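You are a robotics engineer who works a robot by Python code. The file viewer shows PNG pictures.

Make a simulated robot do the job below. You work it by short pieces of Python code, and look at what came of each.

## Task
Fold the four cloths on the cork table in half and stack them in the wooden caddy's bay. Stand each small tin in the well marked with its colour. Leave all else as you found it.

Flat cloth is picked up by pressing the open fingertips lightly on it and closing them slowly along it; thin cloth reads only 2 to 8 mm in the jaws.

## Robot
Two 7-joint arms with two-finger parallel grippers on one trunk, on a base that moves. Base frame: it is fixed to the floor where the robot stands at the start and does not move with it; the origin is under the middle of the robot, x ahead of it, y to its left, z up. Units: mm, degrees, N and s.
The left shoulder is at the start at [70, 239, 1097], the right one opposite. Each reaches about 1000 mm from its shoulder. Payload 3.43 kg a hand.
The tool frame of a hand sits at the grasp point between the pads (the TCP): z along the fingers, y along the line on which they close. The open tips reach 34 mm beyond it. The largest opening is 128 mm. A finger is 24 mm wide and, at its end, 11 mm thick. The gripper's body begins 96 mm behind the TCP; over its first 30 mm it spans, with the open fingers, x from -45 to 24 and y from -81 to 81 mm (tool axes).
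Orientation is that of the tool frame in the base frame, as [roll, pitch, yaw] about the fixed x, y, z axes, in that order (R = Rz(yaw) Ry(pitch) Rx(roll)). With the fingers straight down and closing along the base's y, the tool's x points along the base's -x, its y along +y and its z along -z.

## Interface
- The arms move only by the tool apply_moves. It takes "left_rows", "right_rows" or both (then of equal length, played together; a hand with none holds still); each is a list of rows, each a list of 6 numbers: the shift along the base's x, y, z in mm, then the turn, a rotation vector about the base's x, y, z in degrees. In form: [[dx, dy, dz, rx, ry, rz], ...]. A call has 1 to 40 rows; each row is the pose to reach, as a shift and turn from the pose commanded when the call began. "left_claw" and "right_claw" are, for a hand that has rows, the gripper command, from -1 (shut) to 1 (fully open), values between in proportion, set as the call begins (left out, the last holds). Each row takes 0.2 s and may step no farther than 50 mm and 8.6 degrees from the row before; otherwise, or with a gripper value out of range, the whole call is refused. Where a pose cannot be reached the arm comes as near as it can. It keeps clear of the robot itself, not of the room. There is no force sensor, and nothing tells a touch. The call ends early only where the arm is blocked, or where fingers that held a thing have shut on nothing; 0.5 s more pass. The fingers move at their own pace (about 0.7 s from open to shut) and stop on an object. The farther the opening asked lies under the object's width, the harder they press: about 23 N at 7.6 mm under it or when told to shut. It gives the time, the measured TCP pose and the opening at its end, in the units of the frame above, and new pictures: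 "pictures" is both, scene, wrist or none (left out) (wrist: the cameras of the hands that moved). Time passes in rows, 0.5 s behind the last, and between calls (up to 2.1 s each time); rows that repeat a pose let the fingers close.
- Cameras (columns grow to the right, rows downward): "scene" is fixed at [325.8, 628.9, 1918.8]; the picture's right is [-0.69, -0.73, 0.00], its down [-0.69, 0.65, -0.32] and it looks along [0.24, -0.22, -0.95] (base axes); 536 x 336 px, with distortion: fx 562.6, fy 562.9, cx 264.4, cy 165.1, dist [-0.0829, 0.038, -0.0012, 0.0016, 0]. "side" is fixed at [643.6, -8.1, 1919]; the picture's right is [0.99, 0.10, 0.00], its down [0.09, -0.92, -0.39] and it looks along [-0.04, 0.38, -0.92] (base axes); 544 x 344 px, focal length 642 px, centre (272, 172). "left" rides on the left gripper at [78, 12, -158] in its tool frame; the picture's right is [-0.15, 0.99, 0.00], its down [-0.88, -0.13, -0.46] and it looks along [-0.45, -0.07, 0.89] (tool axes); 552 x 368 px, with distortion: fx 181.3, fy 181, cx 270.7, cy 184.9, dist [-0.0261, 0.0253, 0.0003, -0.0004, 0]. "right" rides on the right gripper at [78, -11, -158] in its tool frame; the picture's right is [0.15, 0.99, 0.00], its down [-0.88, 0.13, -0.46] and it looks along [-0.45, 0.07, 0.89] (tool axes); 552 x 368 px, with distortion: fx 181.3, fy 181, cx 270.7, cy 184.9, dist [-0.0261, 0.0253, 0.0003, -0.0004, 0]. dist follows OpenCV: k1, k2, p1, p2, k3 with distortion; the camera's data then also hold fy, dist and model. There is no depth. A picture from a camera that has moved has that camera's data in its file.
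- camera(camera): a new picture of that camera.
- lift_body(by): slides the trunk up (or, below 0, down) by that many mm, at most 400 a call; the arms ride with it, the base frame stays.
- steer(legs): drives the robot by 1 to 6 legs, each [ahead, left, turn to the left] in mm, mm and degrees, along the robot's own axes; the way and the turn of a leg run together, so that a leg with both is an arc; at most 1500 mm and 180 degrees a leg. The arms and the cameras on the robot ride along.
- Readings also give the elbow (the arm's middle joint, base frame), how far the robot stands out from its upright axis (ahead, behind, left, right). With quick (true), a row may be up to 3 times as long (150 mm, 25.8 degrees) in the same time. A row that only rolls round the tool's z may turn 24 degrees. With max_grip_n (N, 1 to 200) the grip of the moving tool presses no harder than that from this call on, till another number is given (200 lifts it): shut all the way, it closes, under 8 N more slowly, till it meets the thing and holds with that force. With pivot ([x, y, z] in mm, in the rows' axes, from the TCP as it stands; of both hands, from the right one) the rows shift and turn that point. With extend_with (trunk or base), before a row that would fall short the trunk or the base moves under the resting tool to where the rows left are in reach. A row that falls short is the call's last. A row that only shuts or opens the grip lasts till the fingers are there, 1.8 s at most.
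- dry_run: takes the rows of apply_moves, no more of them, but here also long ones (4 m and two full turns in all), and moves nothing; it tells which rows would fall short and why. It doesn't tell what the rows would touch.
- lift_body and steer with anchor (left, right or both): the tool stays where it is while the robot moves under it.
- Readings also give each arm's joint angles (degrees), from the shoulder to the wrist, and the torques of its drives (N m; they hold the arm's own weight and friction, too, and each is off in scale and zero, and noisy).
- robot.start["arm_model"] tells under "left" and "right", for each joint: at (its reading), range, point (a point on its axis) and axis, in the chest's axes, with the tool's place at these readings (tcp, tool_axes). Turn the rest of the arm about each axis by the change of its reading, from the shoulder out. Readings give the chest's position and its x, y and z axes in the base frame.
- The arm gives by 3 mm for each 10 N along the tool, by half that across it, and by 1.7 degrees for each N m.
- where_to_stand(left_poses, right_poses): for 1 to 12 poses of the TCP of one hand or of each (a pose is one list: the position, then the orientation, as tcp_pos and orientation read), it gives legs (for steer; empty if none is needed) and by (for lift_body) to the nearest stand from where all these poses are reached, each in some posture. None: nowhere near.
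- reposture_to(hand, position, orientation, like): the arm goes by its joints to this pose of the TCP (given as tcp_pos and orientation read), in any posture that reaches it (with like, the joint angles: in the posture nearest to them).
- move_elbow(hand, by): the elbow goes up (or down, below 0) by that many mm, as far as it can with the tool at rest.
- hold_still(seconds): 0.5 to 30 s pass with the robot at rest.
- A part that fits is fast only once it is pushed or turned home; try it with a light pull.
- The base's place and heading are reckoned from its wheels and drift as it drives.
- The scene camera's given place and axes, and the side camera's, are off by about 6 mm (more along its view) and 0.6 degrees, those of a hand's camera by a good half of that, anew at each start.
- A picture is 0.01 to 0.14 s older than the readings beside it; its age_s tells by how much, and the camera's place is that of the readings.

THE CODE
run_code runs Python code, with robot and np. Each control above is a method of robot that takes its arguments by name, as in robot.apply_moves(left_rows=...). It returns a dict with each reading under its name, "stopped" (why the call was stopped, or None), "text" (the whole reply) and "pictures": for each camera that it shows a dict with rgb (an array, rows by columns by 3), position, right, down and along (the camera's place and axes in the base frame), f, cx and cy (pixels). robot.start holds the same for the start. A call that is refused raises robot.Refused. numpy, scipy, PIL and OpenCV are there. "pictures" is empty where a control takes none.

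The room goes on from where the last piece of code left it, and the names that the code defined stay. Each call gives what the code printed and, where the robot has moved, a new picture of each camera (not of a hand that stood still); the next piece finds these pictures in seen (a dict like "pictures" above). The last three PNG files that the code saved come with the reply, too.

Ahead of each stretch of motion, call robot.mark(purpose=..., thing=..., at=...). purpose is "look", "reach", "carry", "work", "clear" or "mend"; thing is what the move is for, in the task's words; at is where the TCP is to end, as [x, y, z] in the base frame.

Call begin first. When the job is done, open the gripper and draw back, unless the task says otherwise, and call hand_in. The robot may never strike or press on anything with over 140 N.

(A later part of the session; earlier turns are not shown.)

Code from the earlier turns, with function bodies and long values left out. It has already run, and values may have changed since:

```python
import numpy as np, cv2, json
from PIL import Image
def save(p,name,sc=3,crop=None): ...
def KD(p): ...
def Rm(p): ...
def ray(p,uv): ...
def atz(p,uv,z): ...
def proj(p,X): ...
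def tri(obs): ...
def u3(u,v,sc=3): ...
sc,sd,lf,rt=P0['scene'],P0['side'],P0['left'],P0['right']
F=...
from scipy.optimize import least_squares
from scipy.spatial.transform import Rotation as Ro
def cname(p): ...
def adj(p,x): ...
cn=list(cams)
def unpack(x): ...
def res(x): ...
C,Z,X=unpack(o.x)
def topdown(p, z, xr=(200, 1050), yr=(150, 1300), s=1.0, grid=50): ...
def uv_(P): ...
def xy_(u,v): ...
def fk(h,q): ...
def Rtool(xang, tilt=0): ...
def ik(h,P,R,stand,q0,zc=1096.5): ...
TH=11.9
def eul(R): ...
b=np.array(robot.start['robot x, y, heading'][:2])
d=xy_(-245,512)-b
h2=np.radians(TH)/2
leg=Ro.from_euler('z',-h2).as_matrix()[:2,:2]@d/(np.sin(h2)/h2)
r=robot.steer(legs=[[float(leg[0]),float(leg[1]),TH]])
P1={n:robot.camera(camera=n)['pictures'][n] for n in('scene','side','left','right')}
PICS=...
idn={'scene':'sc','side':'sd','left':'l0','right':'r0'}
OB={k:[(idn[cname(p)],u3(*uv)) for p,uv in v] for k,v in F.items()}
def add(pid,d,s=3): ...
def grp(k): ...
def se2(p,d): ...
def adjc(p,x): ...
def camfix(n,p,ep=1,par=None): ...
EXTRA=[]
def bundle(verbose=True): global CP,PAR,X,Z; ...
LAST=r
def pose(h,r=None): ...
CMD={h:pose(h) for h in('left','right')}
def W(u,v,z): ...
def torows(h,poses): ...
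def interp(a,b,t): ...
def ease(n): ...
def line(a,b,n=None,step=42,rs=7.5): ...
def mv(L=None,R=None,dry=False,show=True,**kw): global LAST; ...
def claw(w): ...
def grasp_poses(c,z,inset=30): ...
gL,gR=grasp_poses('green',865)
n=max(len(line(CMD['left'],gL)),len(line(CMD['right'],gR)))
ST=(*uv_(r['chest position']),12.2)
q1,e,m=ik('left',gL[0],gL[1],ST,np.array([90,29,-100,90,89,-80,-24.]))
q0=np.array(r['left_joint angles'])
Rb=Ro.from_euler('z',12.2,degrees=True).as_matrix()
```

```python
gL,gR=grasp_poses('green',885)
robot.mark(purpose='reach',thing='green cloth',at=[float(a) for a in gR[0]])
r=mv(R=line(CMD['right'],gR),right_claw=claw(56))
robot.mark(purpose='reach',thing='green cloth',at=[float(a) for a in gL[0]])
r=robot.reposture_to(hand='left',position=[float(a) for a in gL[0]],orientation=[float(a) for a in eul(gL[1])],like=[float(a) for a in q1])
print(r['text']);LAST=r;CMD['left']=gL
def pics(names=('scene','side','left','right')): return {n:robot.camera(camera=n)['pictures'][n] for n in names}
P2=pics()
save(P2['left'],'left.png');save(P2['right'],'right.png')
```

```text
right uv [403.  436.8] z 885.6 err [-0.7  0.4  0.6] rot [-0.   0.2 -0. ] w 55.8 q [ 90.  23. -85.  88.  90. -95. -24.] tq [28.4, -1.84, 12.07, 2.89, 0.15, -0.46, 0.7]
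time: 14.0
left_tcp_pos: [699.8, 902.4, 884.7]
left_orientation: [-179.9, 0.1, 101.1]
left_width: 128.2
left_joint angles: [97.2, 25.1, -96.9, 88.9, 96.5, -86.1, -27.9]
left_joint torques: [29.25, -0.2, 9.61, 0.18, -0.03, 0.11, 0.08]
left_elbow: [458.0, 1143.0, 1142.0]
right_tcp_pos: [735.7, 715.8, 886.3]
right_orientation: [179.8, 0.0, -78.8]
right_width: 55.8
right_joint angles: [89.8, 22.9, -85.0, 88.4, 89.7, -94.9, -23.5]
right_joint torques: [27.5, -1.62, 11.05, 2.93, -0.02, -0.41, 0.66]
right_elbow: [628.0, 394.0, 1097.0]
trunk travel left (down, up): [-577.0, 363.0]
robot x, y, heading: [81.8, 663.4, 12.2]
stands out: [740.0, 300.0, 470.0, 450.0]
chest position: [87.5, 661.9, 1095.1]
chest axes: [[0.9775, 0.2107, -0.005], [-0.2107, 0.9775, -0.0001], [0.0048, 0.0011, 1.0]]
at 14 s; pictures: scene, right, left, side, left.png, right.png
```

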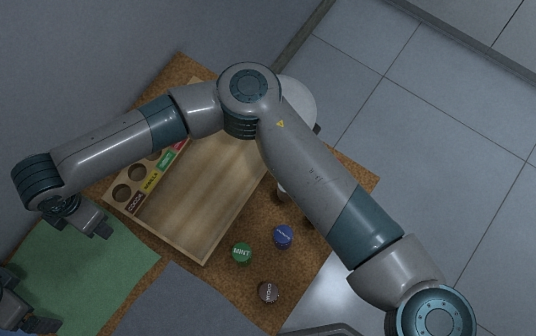

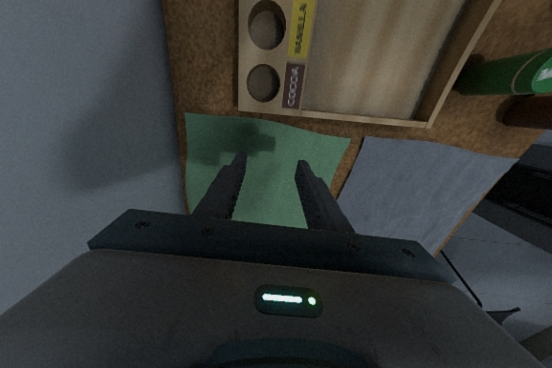

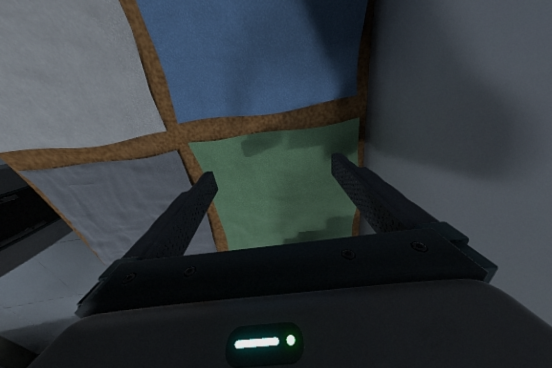

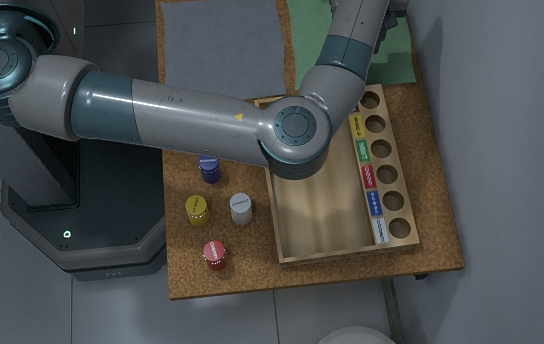

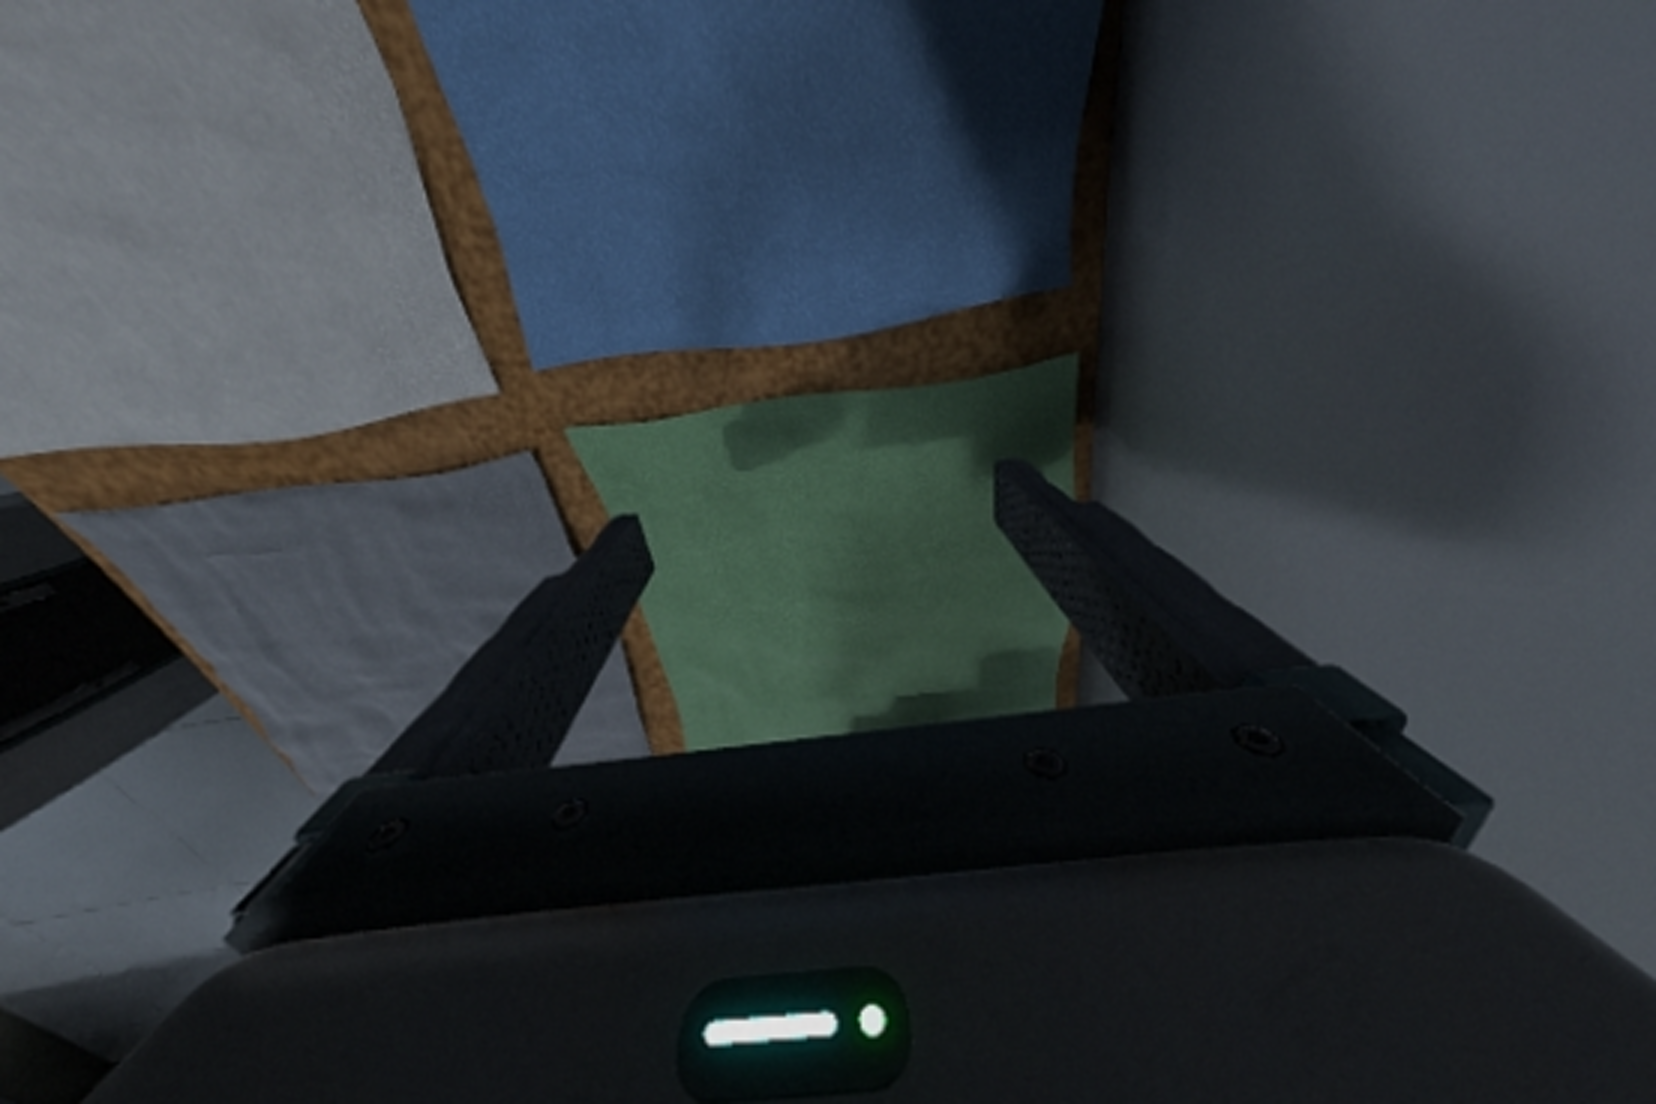

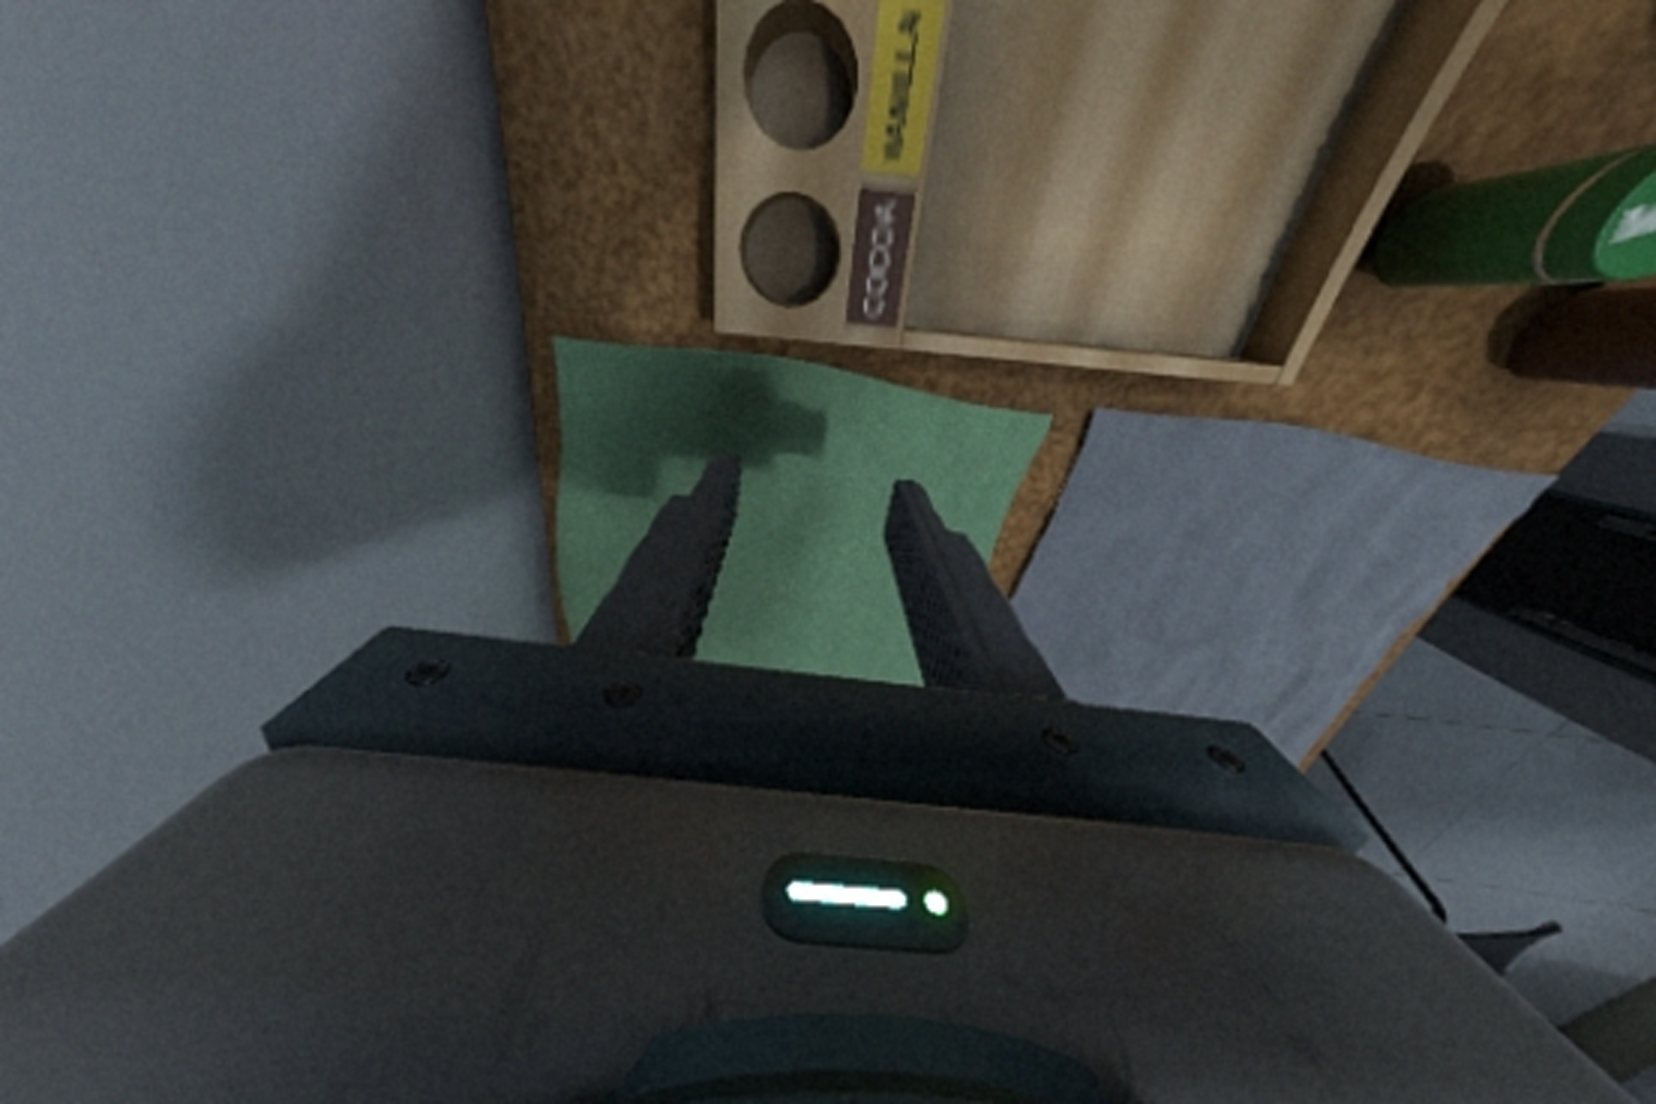

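```python
PICS['l2']=('left',1,P2['left']);PICS['r2']=('right',1,P2['right'])
add('l2',{'white_fr':(500,392),'blue_nr':(533,370),'blue_fr':(1069,287),'green_nl':(565,429),'green_fl':(1078,353),'gray_fl':(531,450),'gray_nl':(54,513)})
add('r2',{'green_fr':(554,337),'green_nr':(1052,415),'gray_fr':(1094,408),'gray_nr':(1558,477),'cad_fl':(715,332),'cad_nl':(1292,385),'w_brown':(790,249),'w_yel':(801,74),'bay_nl':(1284,367),'bay_fl':(904,330)})
_g=grp
def grp(k): return (1,0) if k.startswith('bay') else _g(k)
add('sd',{'bay_nl':(777,307),'bay_nr':(849,775),'bay_fr':(1127,735),'bay_fl':(1029,277)})
add('sc',{'bay_nl':(608,781),'bay_nr':(861,404),'bay_fr':(664,289),'bay_fl':(407,640)})
bundle()
for k in X:
    if '_' in k: print(k,uv_(X[k]))
def gam(im,g=.6): return (255*(im/255.)**g).astype('u1')
def tile(ims): return np.concatenate(ims,0)
def crop(p,c,s): return cv2.resize(gam(p['rgb'][c[1]:c[3],c[0]:c[2]]),None,fx=s,fy=s,interpolation=cv2.INTER_CUBIC)
Image.fromarray(tile([crop(P1['right'],(190,135,360,195),8),crop(P2['right'],(190,135,360,195),8),crop(P2['left'],(190,140,360,200),8)])).save('tips.png')
def toolpts(h,r,pts): p,R=pose(h,r);return [p+R@np.array(q) for q in pts]
for h,p,w in(('right',P2['right'],64.1),('right',P2['right'],27.9),('left',P2['left'],64.1)):
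    q=proj(camfix(h,p),toolpts(h,LAST,[(12,-w,34),(-12,-w,34),(12,w,34),(-12,w,34)]))
    print(h,w,((q-[190,135 if h=='right' else 140]+.5)*8-.5).round(0).tolist())
```

```text
[[-0.98 -1.08 10.15 -0.03 -0.63 -0.35]
 [ 0.25 -1.02 -4.46 -0.12 -0.04 -0.22]
 [-2.8  -1.73  2.39  0.26  0.06  0.31]
 [-0.28  3.88 -0.87 -0.36  0.02  0.24]] drift [-0.39  6.43  0.07] Z [765.97 799.29 835.34] [2.6  2.59 2.54]
outlier sc tab_nr [-0.7 -1.1]
outlier sc bay_fl [-1.6  2.2]
outlier l0 tab_nr [-0.8  1.8]
outlier l0 gray_fl [-1.5 -1.7]
outlier l0 blue_nr [1.1 0.4]
outlier r0 tab_nr [ 0.4 -1.1]
outlier l1 gray_fl [2.3 0.3]
tab_nr [6.4 5.8]
tab_fr [547.2   9.6]
cad_nr [208.1  42.1]
cad_nl [194.  376.2]
cad_fl [449.8 387.6]
cad_fr [464.6  53.2]
w_brown [422.  353.3]
w_yel [424.2 299.3]
w_green [426.6 245.5]
w_red [429.5 192. ]
w_blue [432.1 137.7]
w_white [434.3  83.9]
green_nr [281.  408.7]
green_fr [530.9 403.4]
gray_fr [260.5 401.7]
gray_nr [  8.9 408.1]
gray_nl [ 11.6 656. ]
green_nl [283.5 657.6]
gray_fl [262.4 650.6]
white_nr [  6.5 683.6]
white_fr [258.3 680. ]
blue_nr [278.4 686.2]
white_nl [  8.7 932.5]
tab_nl [ -2.4 942.9]
white_fl [260.2 926.6]
blue_nl [281.7 933.5]
green_fl [535.5 652.5]
blue_fr [530.2 681.6]
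bay_nl [201.8 369.2]
bay_fl [370.8 375.8]
bay_nr [215.7  49.9]
bay_fr [385.   57.6]
right 64.1 [[193.0, 100.0], [193.0, 261.0], [1098.0, 226.0], [1053.0, 374.0]]
right 27.9 [[457.0, 136.0], [443.0, 294.0], [851.0, 191.0], [818.0, 343.0]]
left 64.1 [[197.0, 230.0], [244.0, 380.0], [1122.0, 96.0], [1123.0, 259.0]]
at 14 s; pictures: tips.png
```

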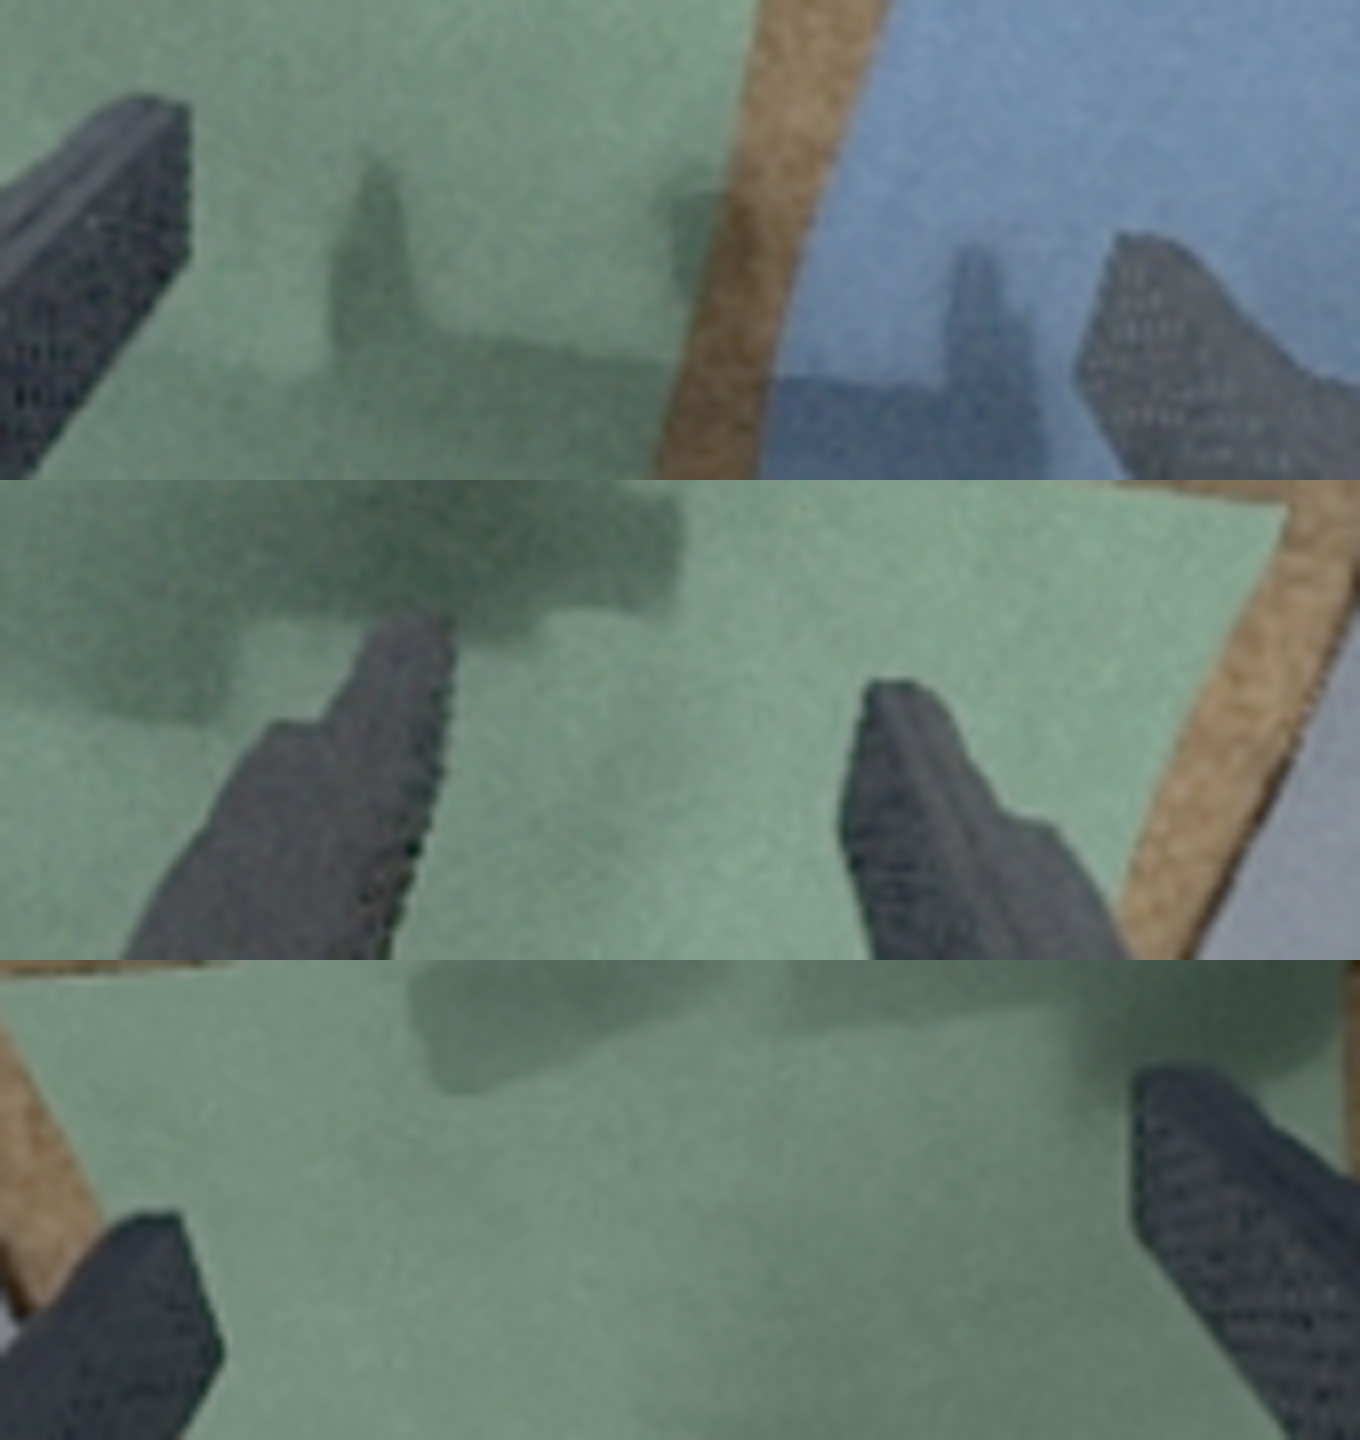

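```python
R2=LAST
def u8(q,oy): return (np.array(q,float)+.5)/8-.5+[190,oy]
TIP=[('right',64.1,u8([(190,103),(192,258),(1117,233),(1075,378)],135)),('right',27.9,u8([(456,138),(443,292),(866,200),(838,345)],135)),('left',64.1,u8([(180,250),(225,395),(1133,110),(1134,270)],140))]
def tipres(x,Cc,Xs):
    o=[]
    for h,w,uv in TIP:
        w=w+.8;q=proj(camfix(h,P2[h],1,x),toolpts(h,R2,[(11.5,-w,34),(-11.5,-w,34),(11.5,w,34),(-11.5,w,34)]))
        o+=list(((q-uv)/.4).ravel())
    return np.array(o)
EXTRA[:]=[tipres]
OB['bay_fl']=[o_ for o_ in OB['bay_fl'] if o_[0]!='sc']
OB['gray_fl']=[o_ for o_ in OB['gray_fl'] if o_[0] not in('l0','l1')]
bundle()
print(tipres(PAR,None,None)*.4)
for k in X:
    if '_' in k: print(k,uv_(X[k]))
```

```text
[[-0.69 -0.44 11.81 -0.05 -0.68 -0.35]
 [ 0.2  -0.33 -3.58 -0.14 -0.   -0.24]
 [-2.33 -4.26  5.74  0.19  0.09  0.32]
 [-1.58  3.46  2.23 -0.27  0.04  0.2 ]] drift [-0.39  5.62  0.06] Z [761.76 795.2  831.34] [0.77 0.81 0.88]
outlier sc tab_nr [-0.6 -1.1]
outlier l0 tab_nr [-0.9  1.9]
[-0.1  0.  -0.4  0.3  0.1 -0.  -0.2 -0.2  0.1  0.3  0.   0.2  0.2 -0.3 -0.4  0.   0.1 -0.2  0.3 -0.2 -0.   0.2 -0.2 -0. ]
tab_nr [6.4 4.7]
tab_fr [548.7   8.7]
cad_nr [208.6  41.2]
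cad_nl [194.5 376.1]
cad_fl [450.9 387.6]
cad_fr [465.8  52.3]
w_brown [423.  353.2]
w_yel [425.2 299. ]
w_green [427.7 245.1]
w_red [430.5 191.5]
w_blue [433.1 137.1]
w_white [435.4  83.1]
green_nr [281.7 408.5]
green_fr [532.3 403.5]
gray_fr [261.2 401.6]
gray_nr [  9.  407.9]
gray_nl [ 11.9 656.3]
green_nl [284.1 657.9]
gray_fl [263.  650.7]
white_nr [  6.7 683.9]
white_fr [258.9 680.3]
blue_nr [279.1 686.4]
white_nl [  8.5 933. ]
tab_nl [ -2.5 943.3]
white_fl [260.5 927.5]
blue_nl [282.  934.4]
green_fl [536.4 652.7]
blue_fr [531.  681.9]
bay_nl [202.2 369.1]
bay_fl [371.7 376.5]
bay_nr [216.3  49. ]
bay_fr [385.9  56.7]
at 14 s; pictures: none, as the robot has not moved
```

```python
gL,gR=grasp_poses('green',795.5)
def up(p,dz): return (p[0]+[0,0,dz],p[1])
def down(h,g): return line(CMD[h],up(g,7),n=5)+[up(g,3),g]
robot.mark(purpose='reach',thing='green cloth',at=[float(a) for a in gL[0]])
r=mv(down('left',gL),down('right',gR),left_claw=claw(56),right_claw=claw(56))
P3=pics(('left','right'))
def two(P,name='two.png',c=(120,60,432,260),s=4):
    Image.fromarray(tile([crop(P['left'],c,s),crop(P['right'],c,s)])).save(name)
two(P3)
```

```text
left uv [410.1 625. ] z 797.0 err [ 0.2 -0.2  1.5] rot [-0.1  0.1 -0.1] w 55.8 q [  90.   24. -100.   87.   91.  -80.  -28.] tq [26.6, 0.02, 8.13, 0.9, -0.05, 0.28, 0.07]
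right uv [406.6 435.3] z 796.9 err [-0.7 -0.8  1.4] rot [-0.   0.2  0. ] w 55.8 q [ 82.  23. -88.  87.  83. -89. -25.] tq [27.58, -1.31, 10.54, 3.39, -0.14, -0.35, 0.42]
at 16 s; pictures: scene, right, left, side, two.png
```

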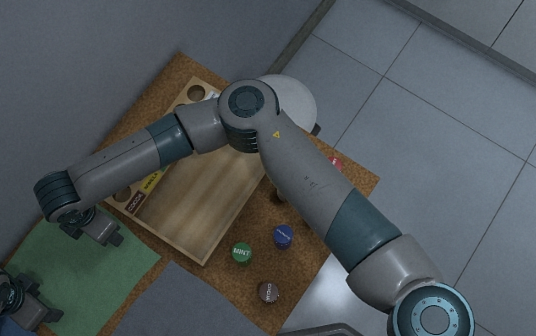

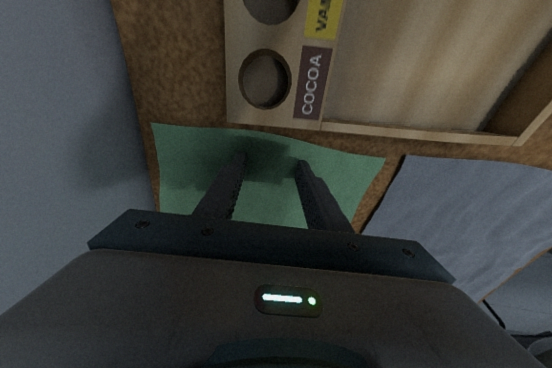

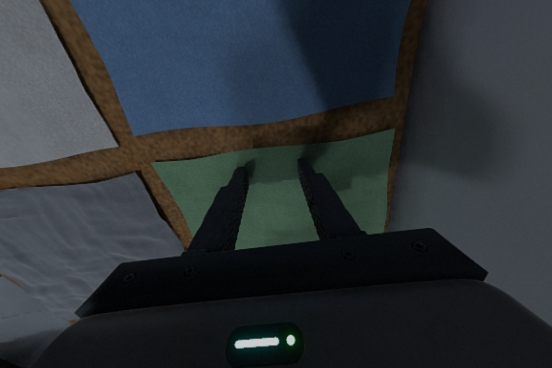

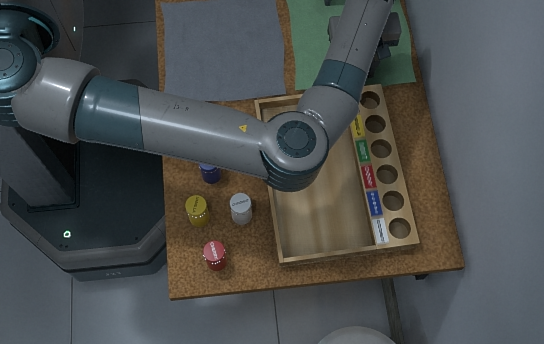

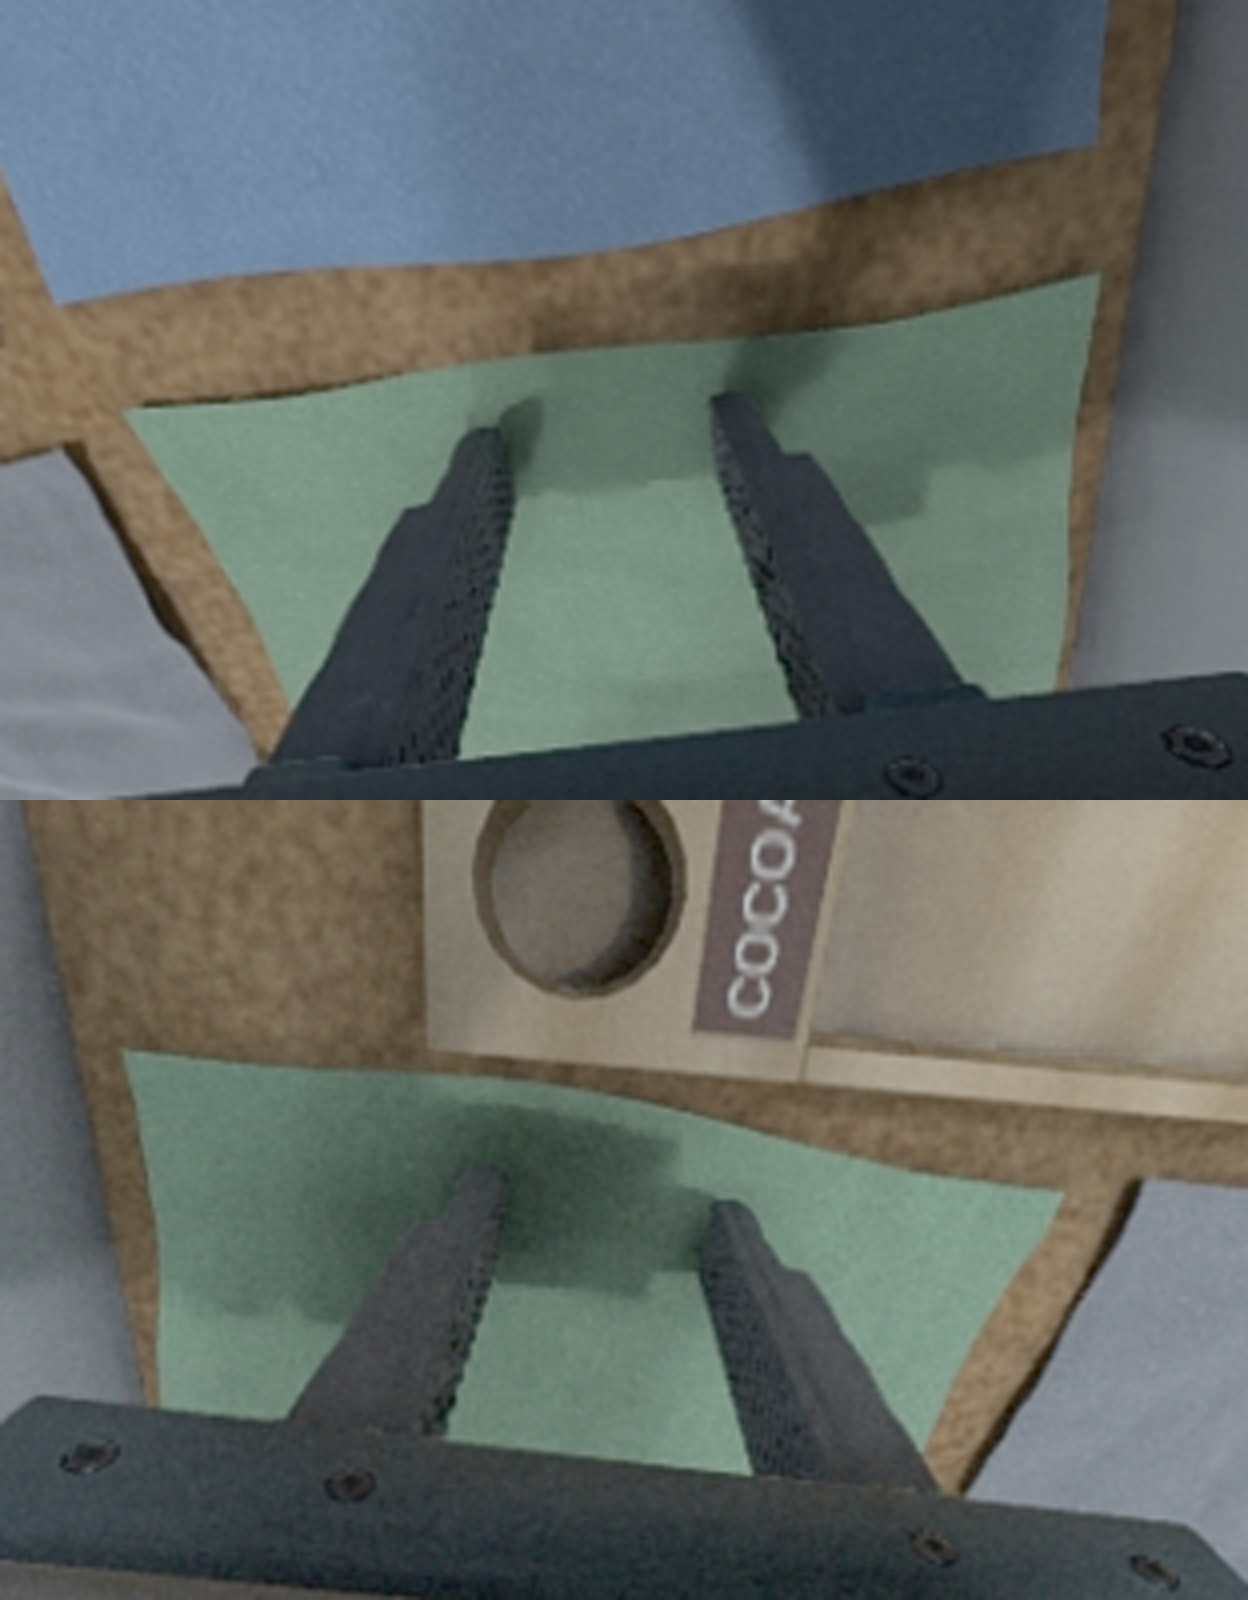

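```python
gL,gR=up(gL,-2.5),up(gR,-2.5)
r=mv([gL],[gR])
```

```text
left uv [410.  625.1] z 796.9 err [ 0.1 -0.1  3.9] rot [-0.1 -0.1 -0.1] w 55.4 q [  90.   24. -100.   87.   90.  -80.  -28.] tq [23.68, -1.03, 6.43, 0.13, -0.09, 0.15, 0.01]
right uv [406.3 435.3] z 795.5 err [-1.  -0.9  2.5] rot [-0.   0.1  0. ] w 55.8 q [ 82.  23. -88.  87.  83. -89. -25.] tq [26.65, -2.4, 9.68, 3.92, 0.01, -0.4, 0.54]
at 16 s; pictures: scene, side
```

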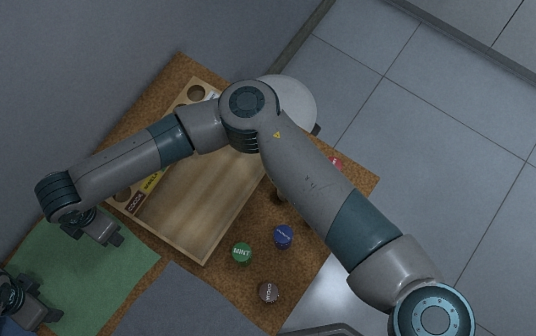

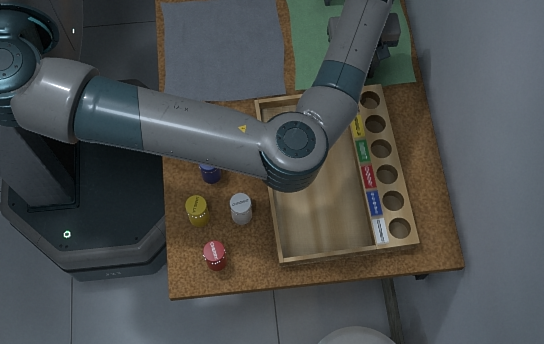

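```python
gR=up(gR,-1.2)
robot.mark(purpose='work',thing='green cloth',at=[float(a) for a in gL[0]])
r=mv([gL]*6,[gR]*6,left_claw=-1,right_claw=-1,max_grip_n=7)
P4=pics(('left','right'));two(P4)
```

```text
left uv [409.4 624.8] z 796.9 err [-0.4 -0.5  3.9] rot [ 0.2 -0.1 -0.1] w 40.0 q [  90.   24. -100.   87.   90.  -80.  -28.] tq [24.54, -0.05, 6.42, 0.68, -0.3, 0.27, 0.06]
right uv [406.2 435.9] z 795.4 err [-1.2 -0.3  3.6] rot [-0.1 -0.   0. ] w 36.7 q [ 82.  22. -88.  87.  83. -89. -25.] tq [24.75, -2.52, 8.51, 3.98, -0.04, -0.3, 0.49]
at 19 s; pictures: scene, right, left, side, two.png
```

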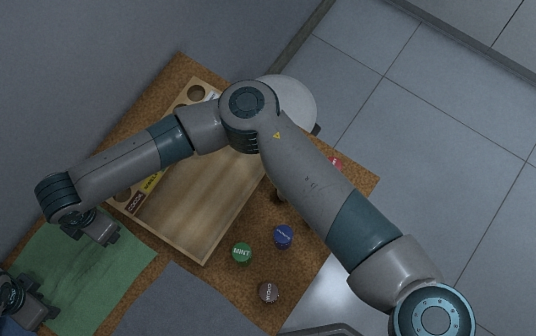

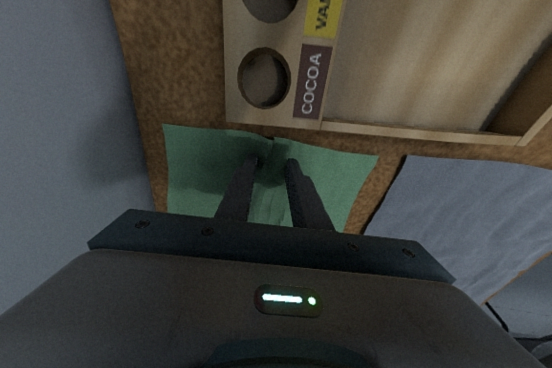

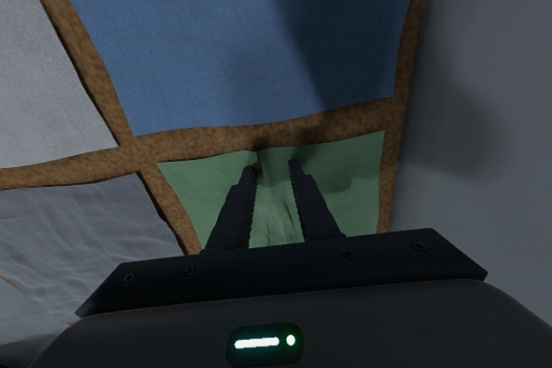

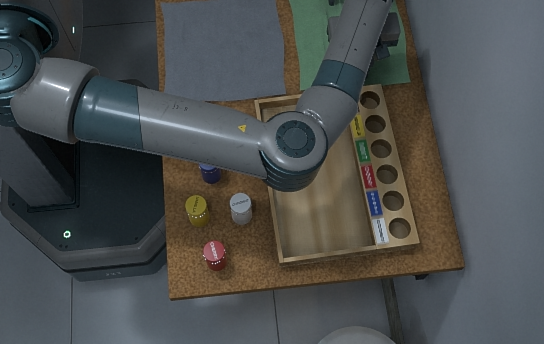

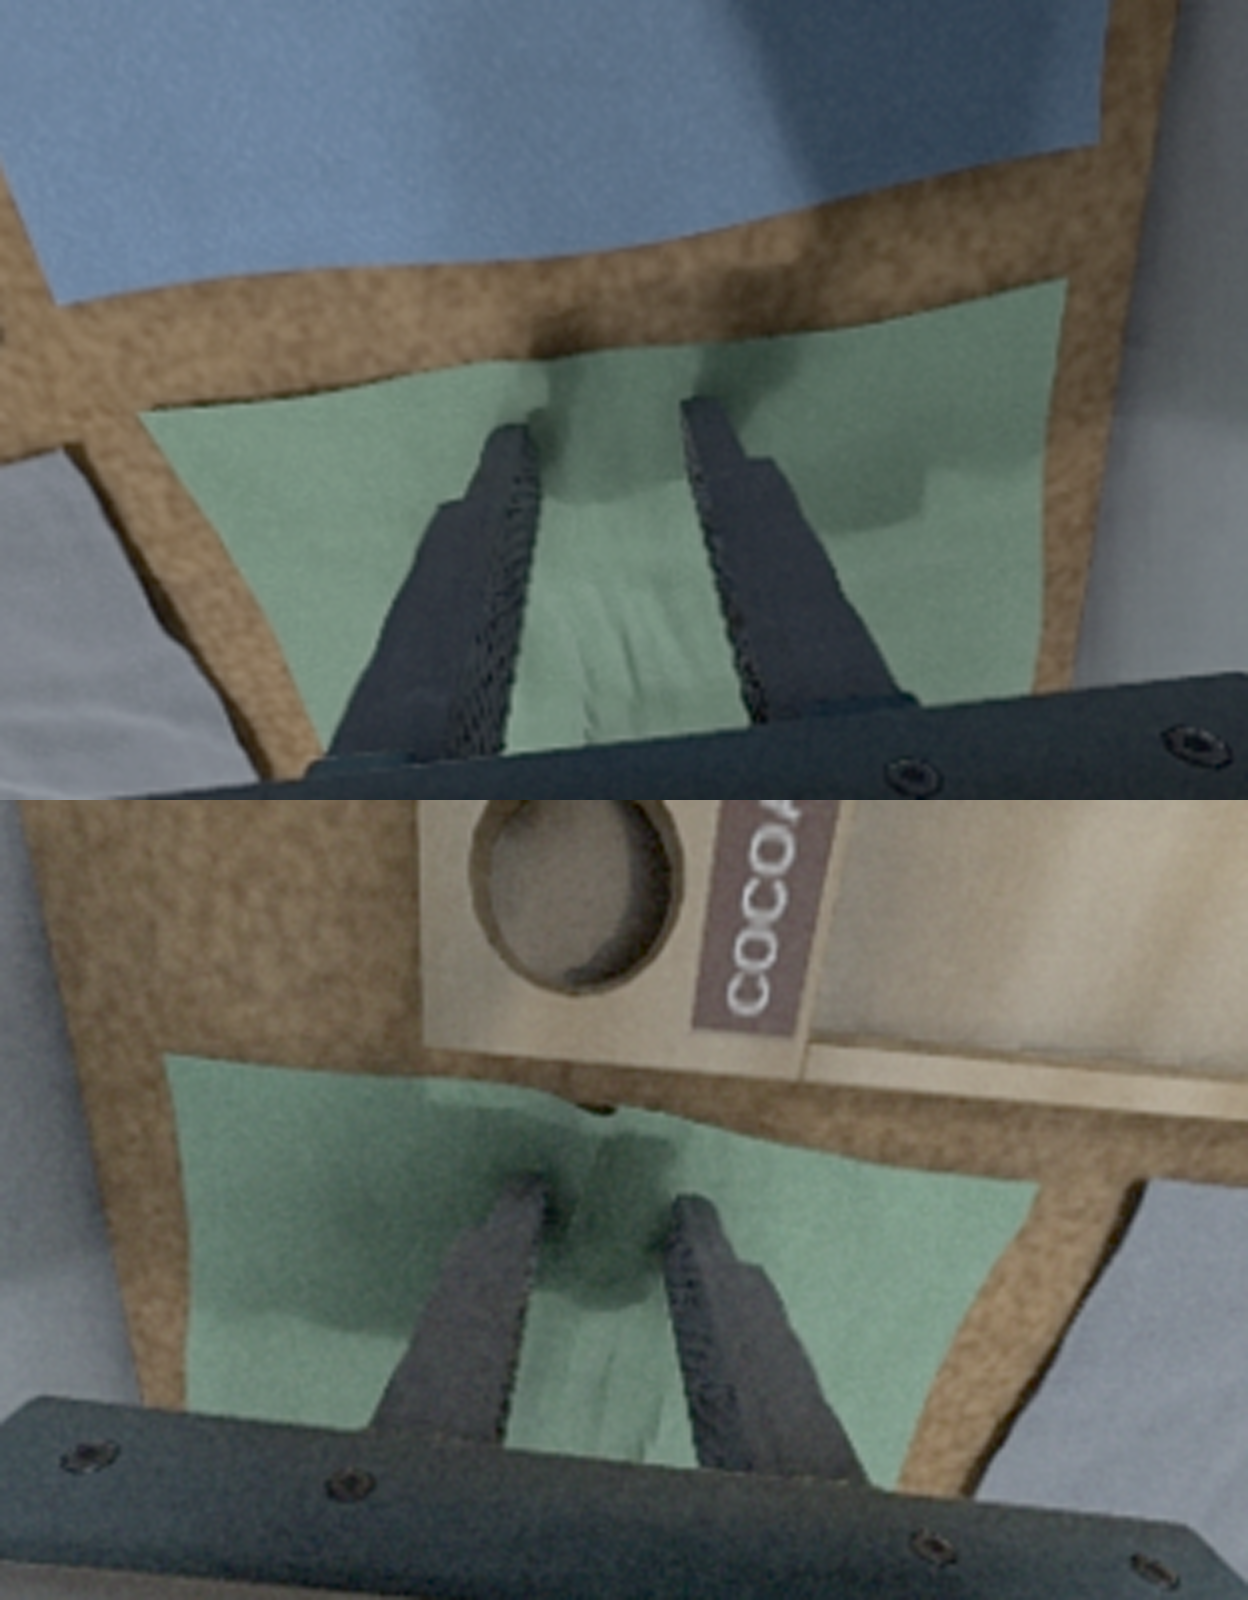

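```python
r=mv([gL]*3,[gR]*3,left_claw=-1,right_claw=-1,max_grip_n=20)
P4=pics(('left','right'));two(P4)
```

```text
left uv [409.1 624.4] z 796.9 err [-0.6 -1.   3.9] rot [ 0.1 -0.1 -0.2] w 2.2 q [  90.   24. -100.   87.   90.  -80.  -28.] tq [24.36, 0.95, 6.48, -0.56, -0.67, 0.18, 0.04]
right uv [406.8 436.4] z 795.6 err [-0.7  0.3  3.8] rot [ 0.2 -0.4  0.2] w 1.8 q [ 82.  23. -88.  87.  82. -89. -25.] tq [23.26, -0.71, 7.89, 3.84, 0.3, -1.03, 0.67]
at 20 s; pictures: scene, right, left, side, two.png
```

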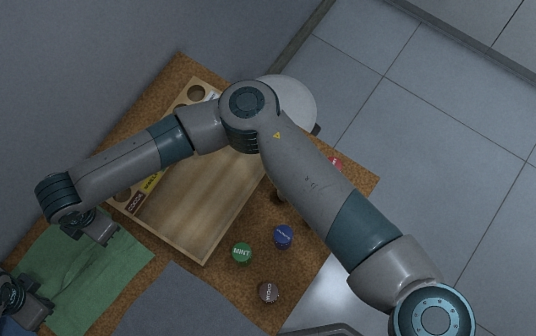

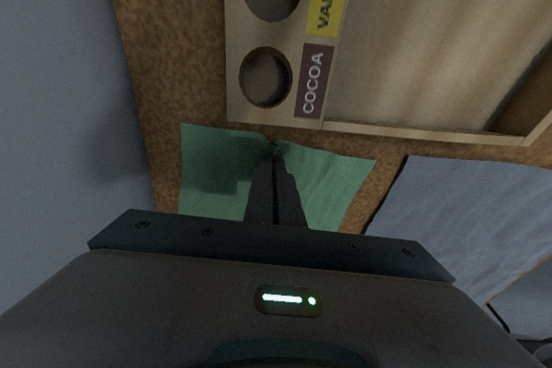

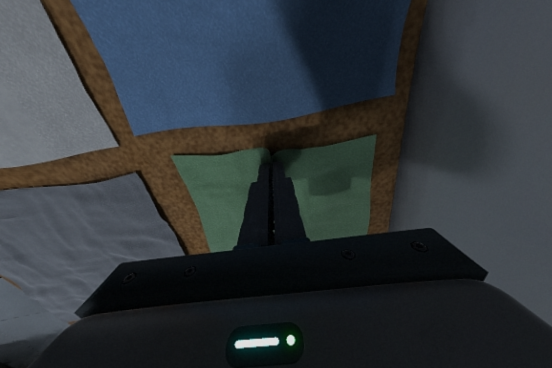

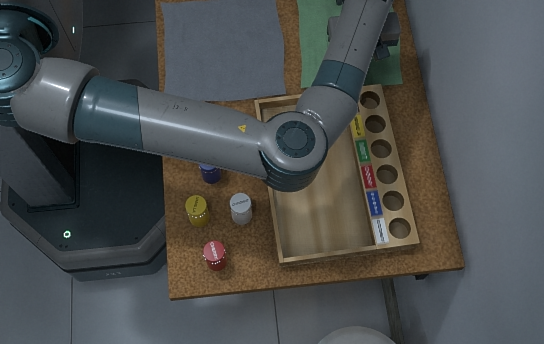

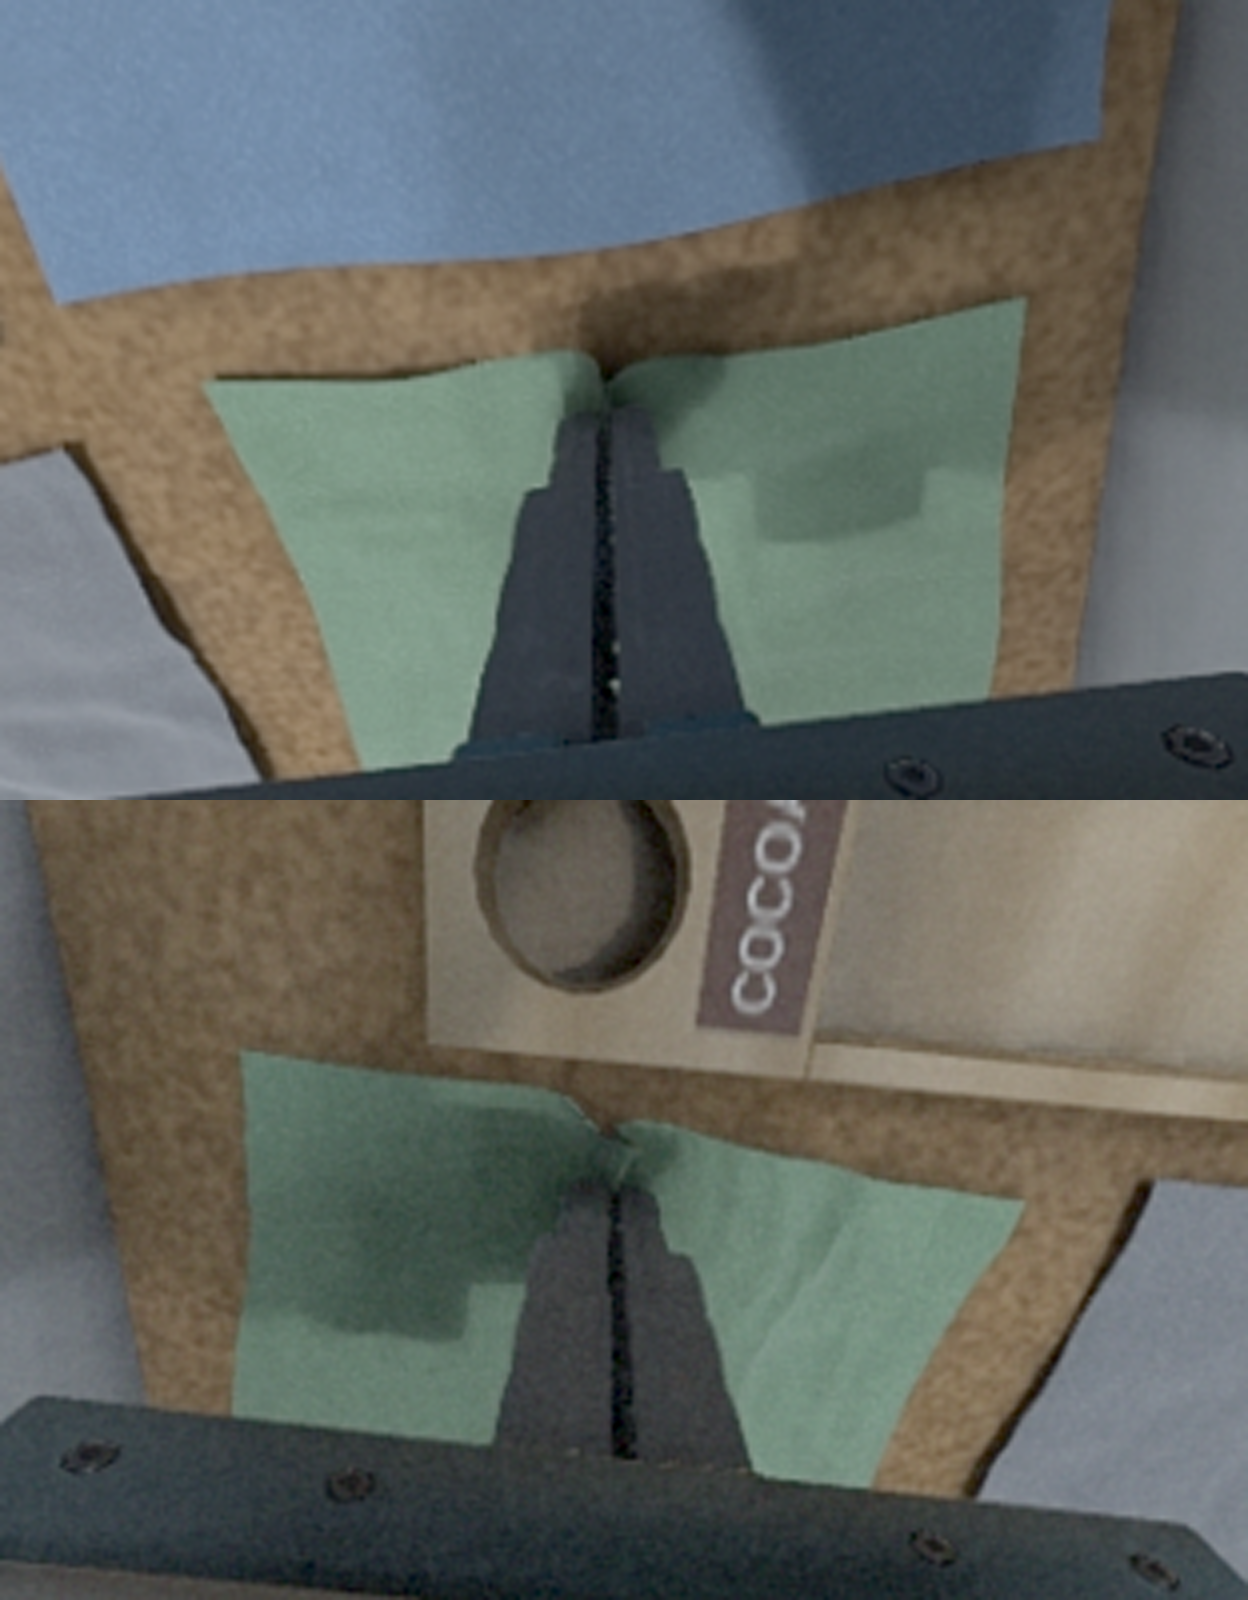

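```python
def t4(h,q,c=(120,60),s=4):
    q=np.array(q,float)
    if h=='right': q[1]-=800
    return (q+.5)/s-.5+c
def cw(P,h,q,z=764): return uv_(atz(camfix(h,P[h]),t4(h,q),z))
print('L before',cw(P3,'left',(123,408)),cw(P3,'left',(1101,271)))
print('L after',cw(P4,'left',(203,381)),cw(P4,'left',(1027,297)))
print('R before',cw(P3,'right',(1064,1192)),cw(P3,'right',(122,1050)))
print('R after',cw(P4,'right',(1025,1200)),cw(P4,'right',(242,1051)))
Pq=pics(('scene','side'))
Image.fromarray(crop(Pq['scene'],(0,180,180,336),7)).save('a.png')
```

```text
L before [283.2 658.7] [537.3 652.8]
L after [307.  662.1] [519.3 648.4]
R before [281. 409.] [533.5 404.5]
R after [293.3 412.8] [504.3 402.1]
at 20 s; pictures: a.png
```

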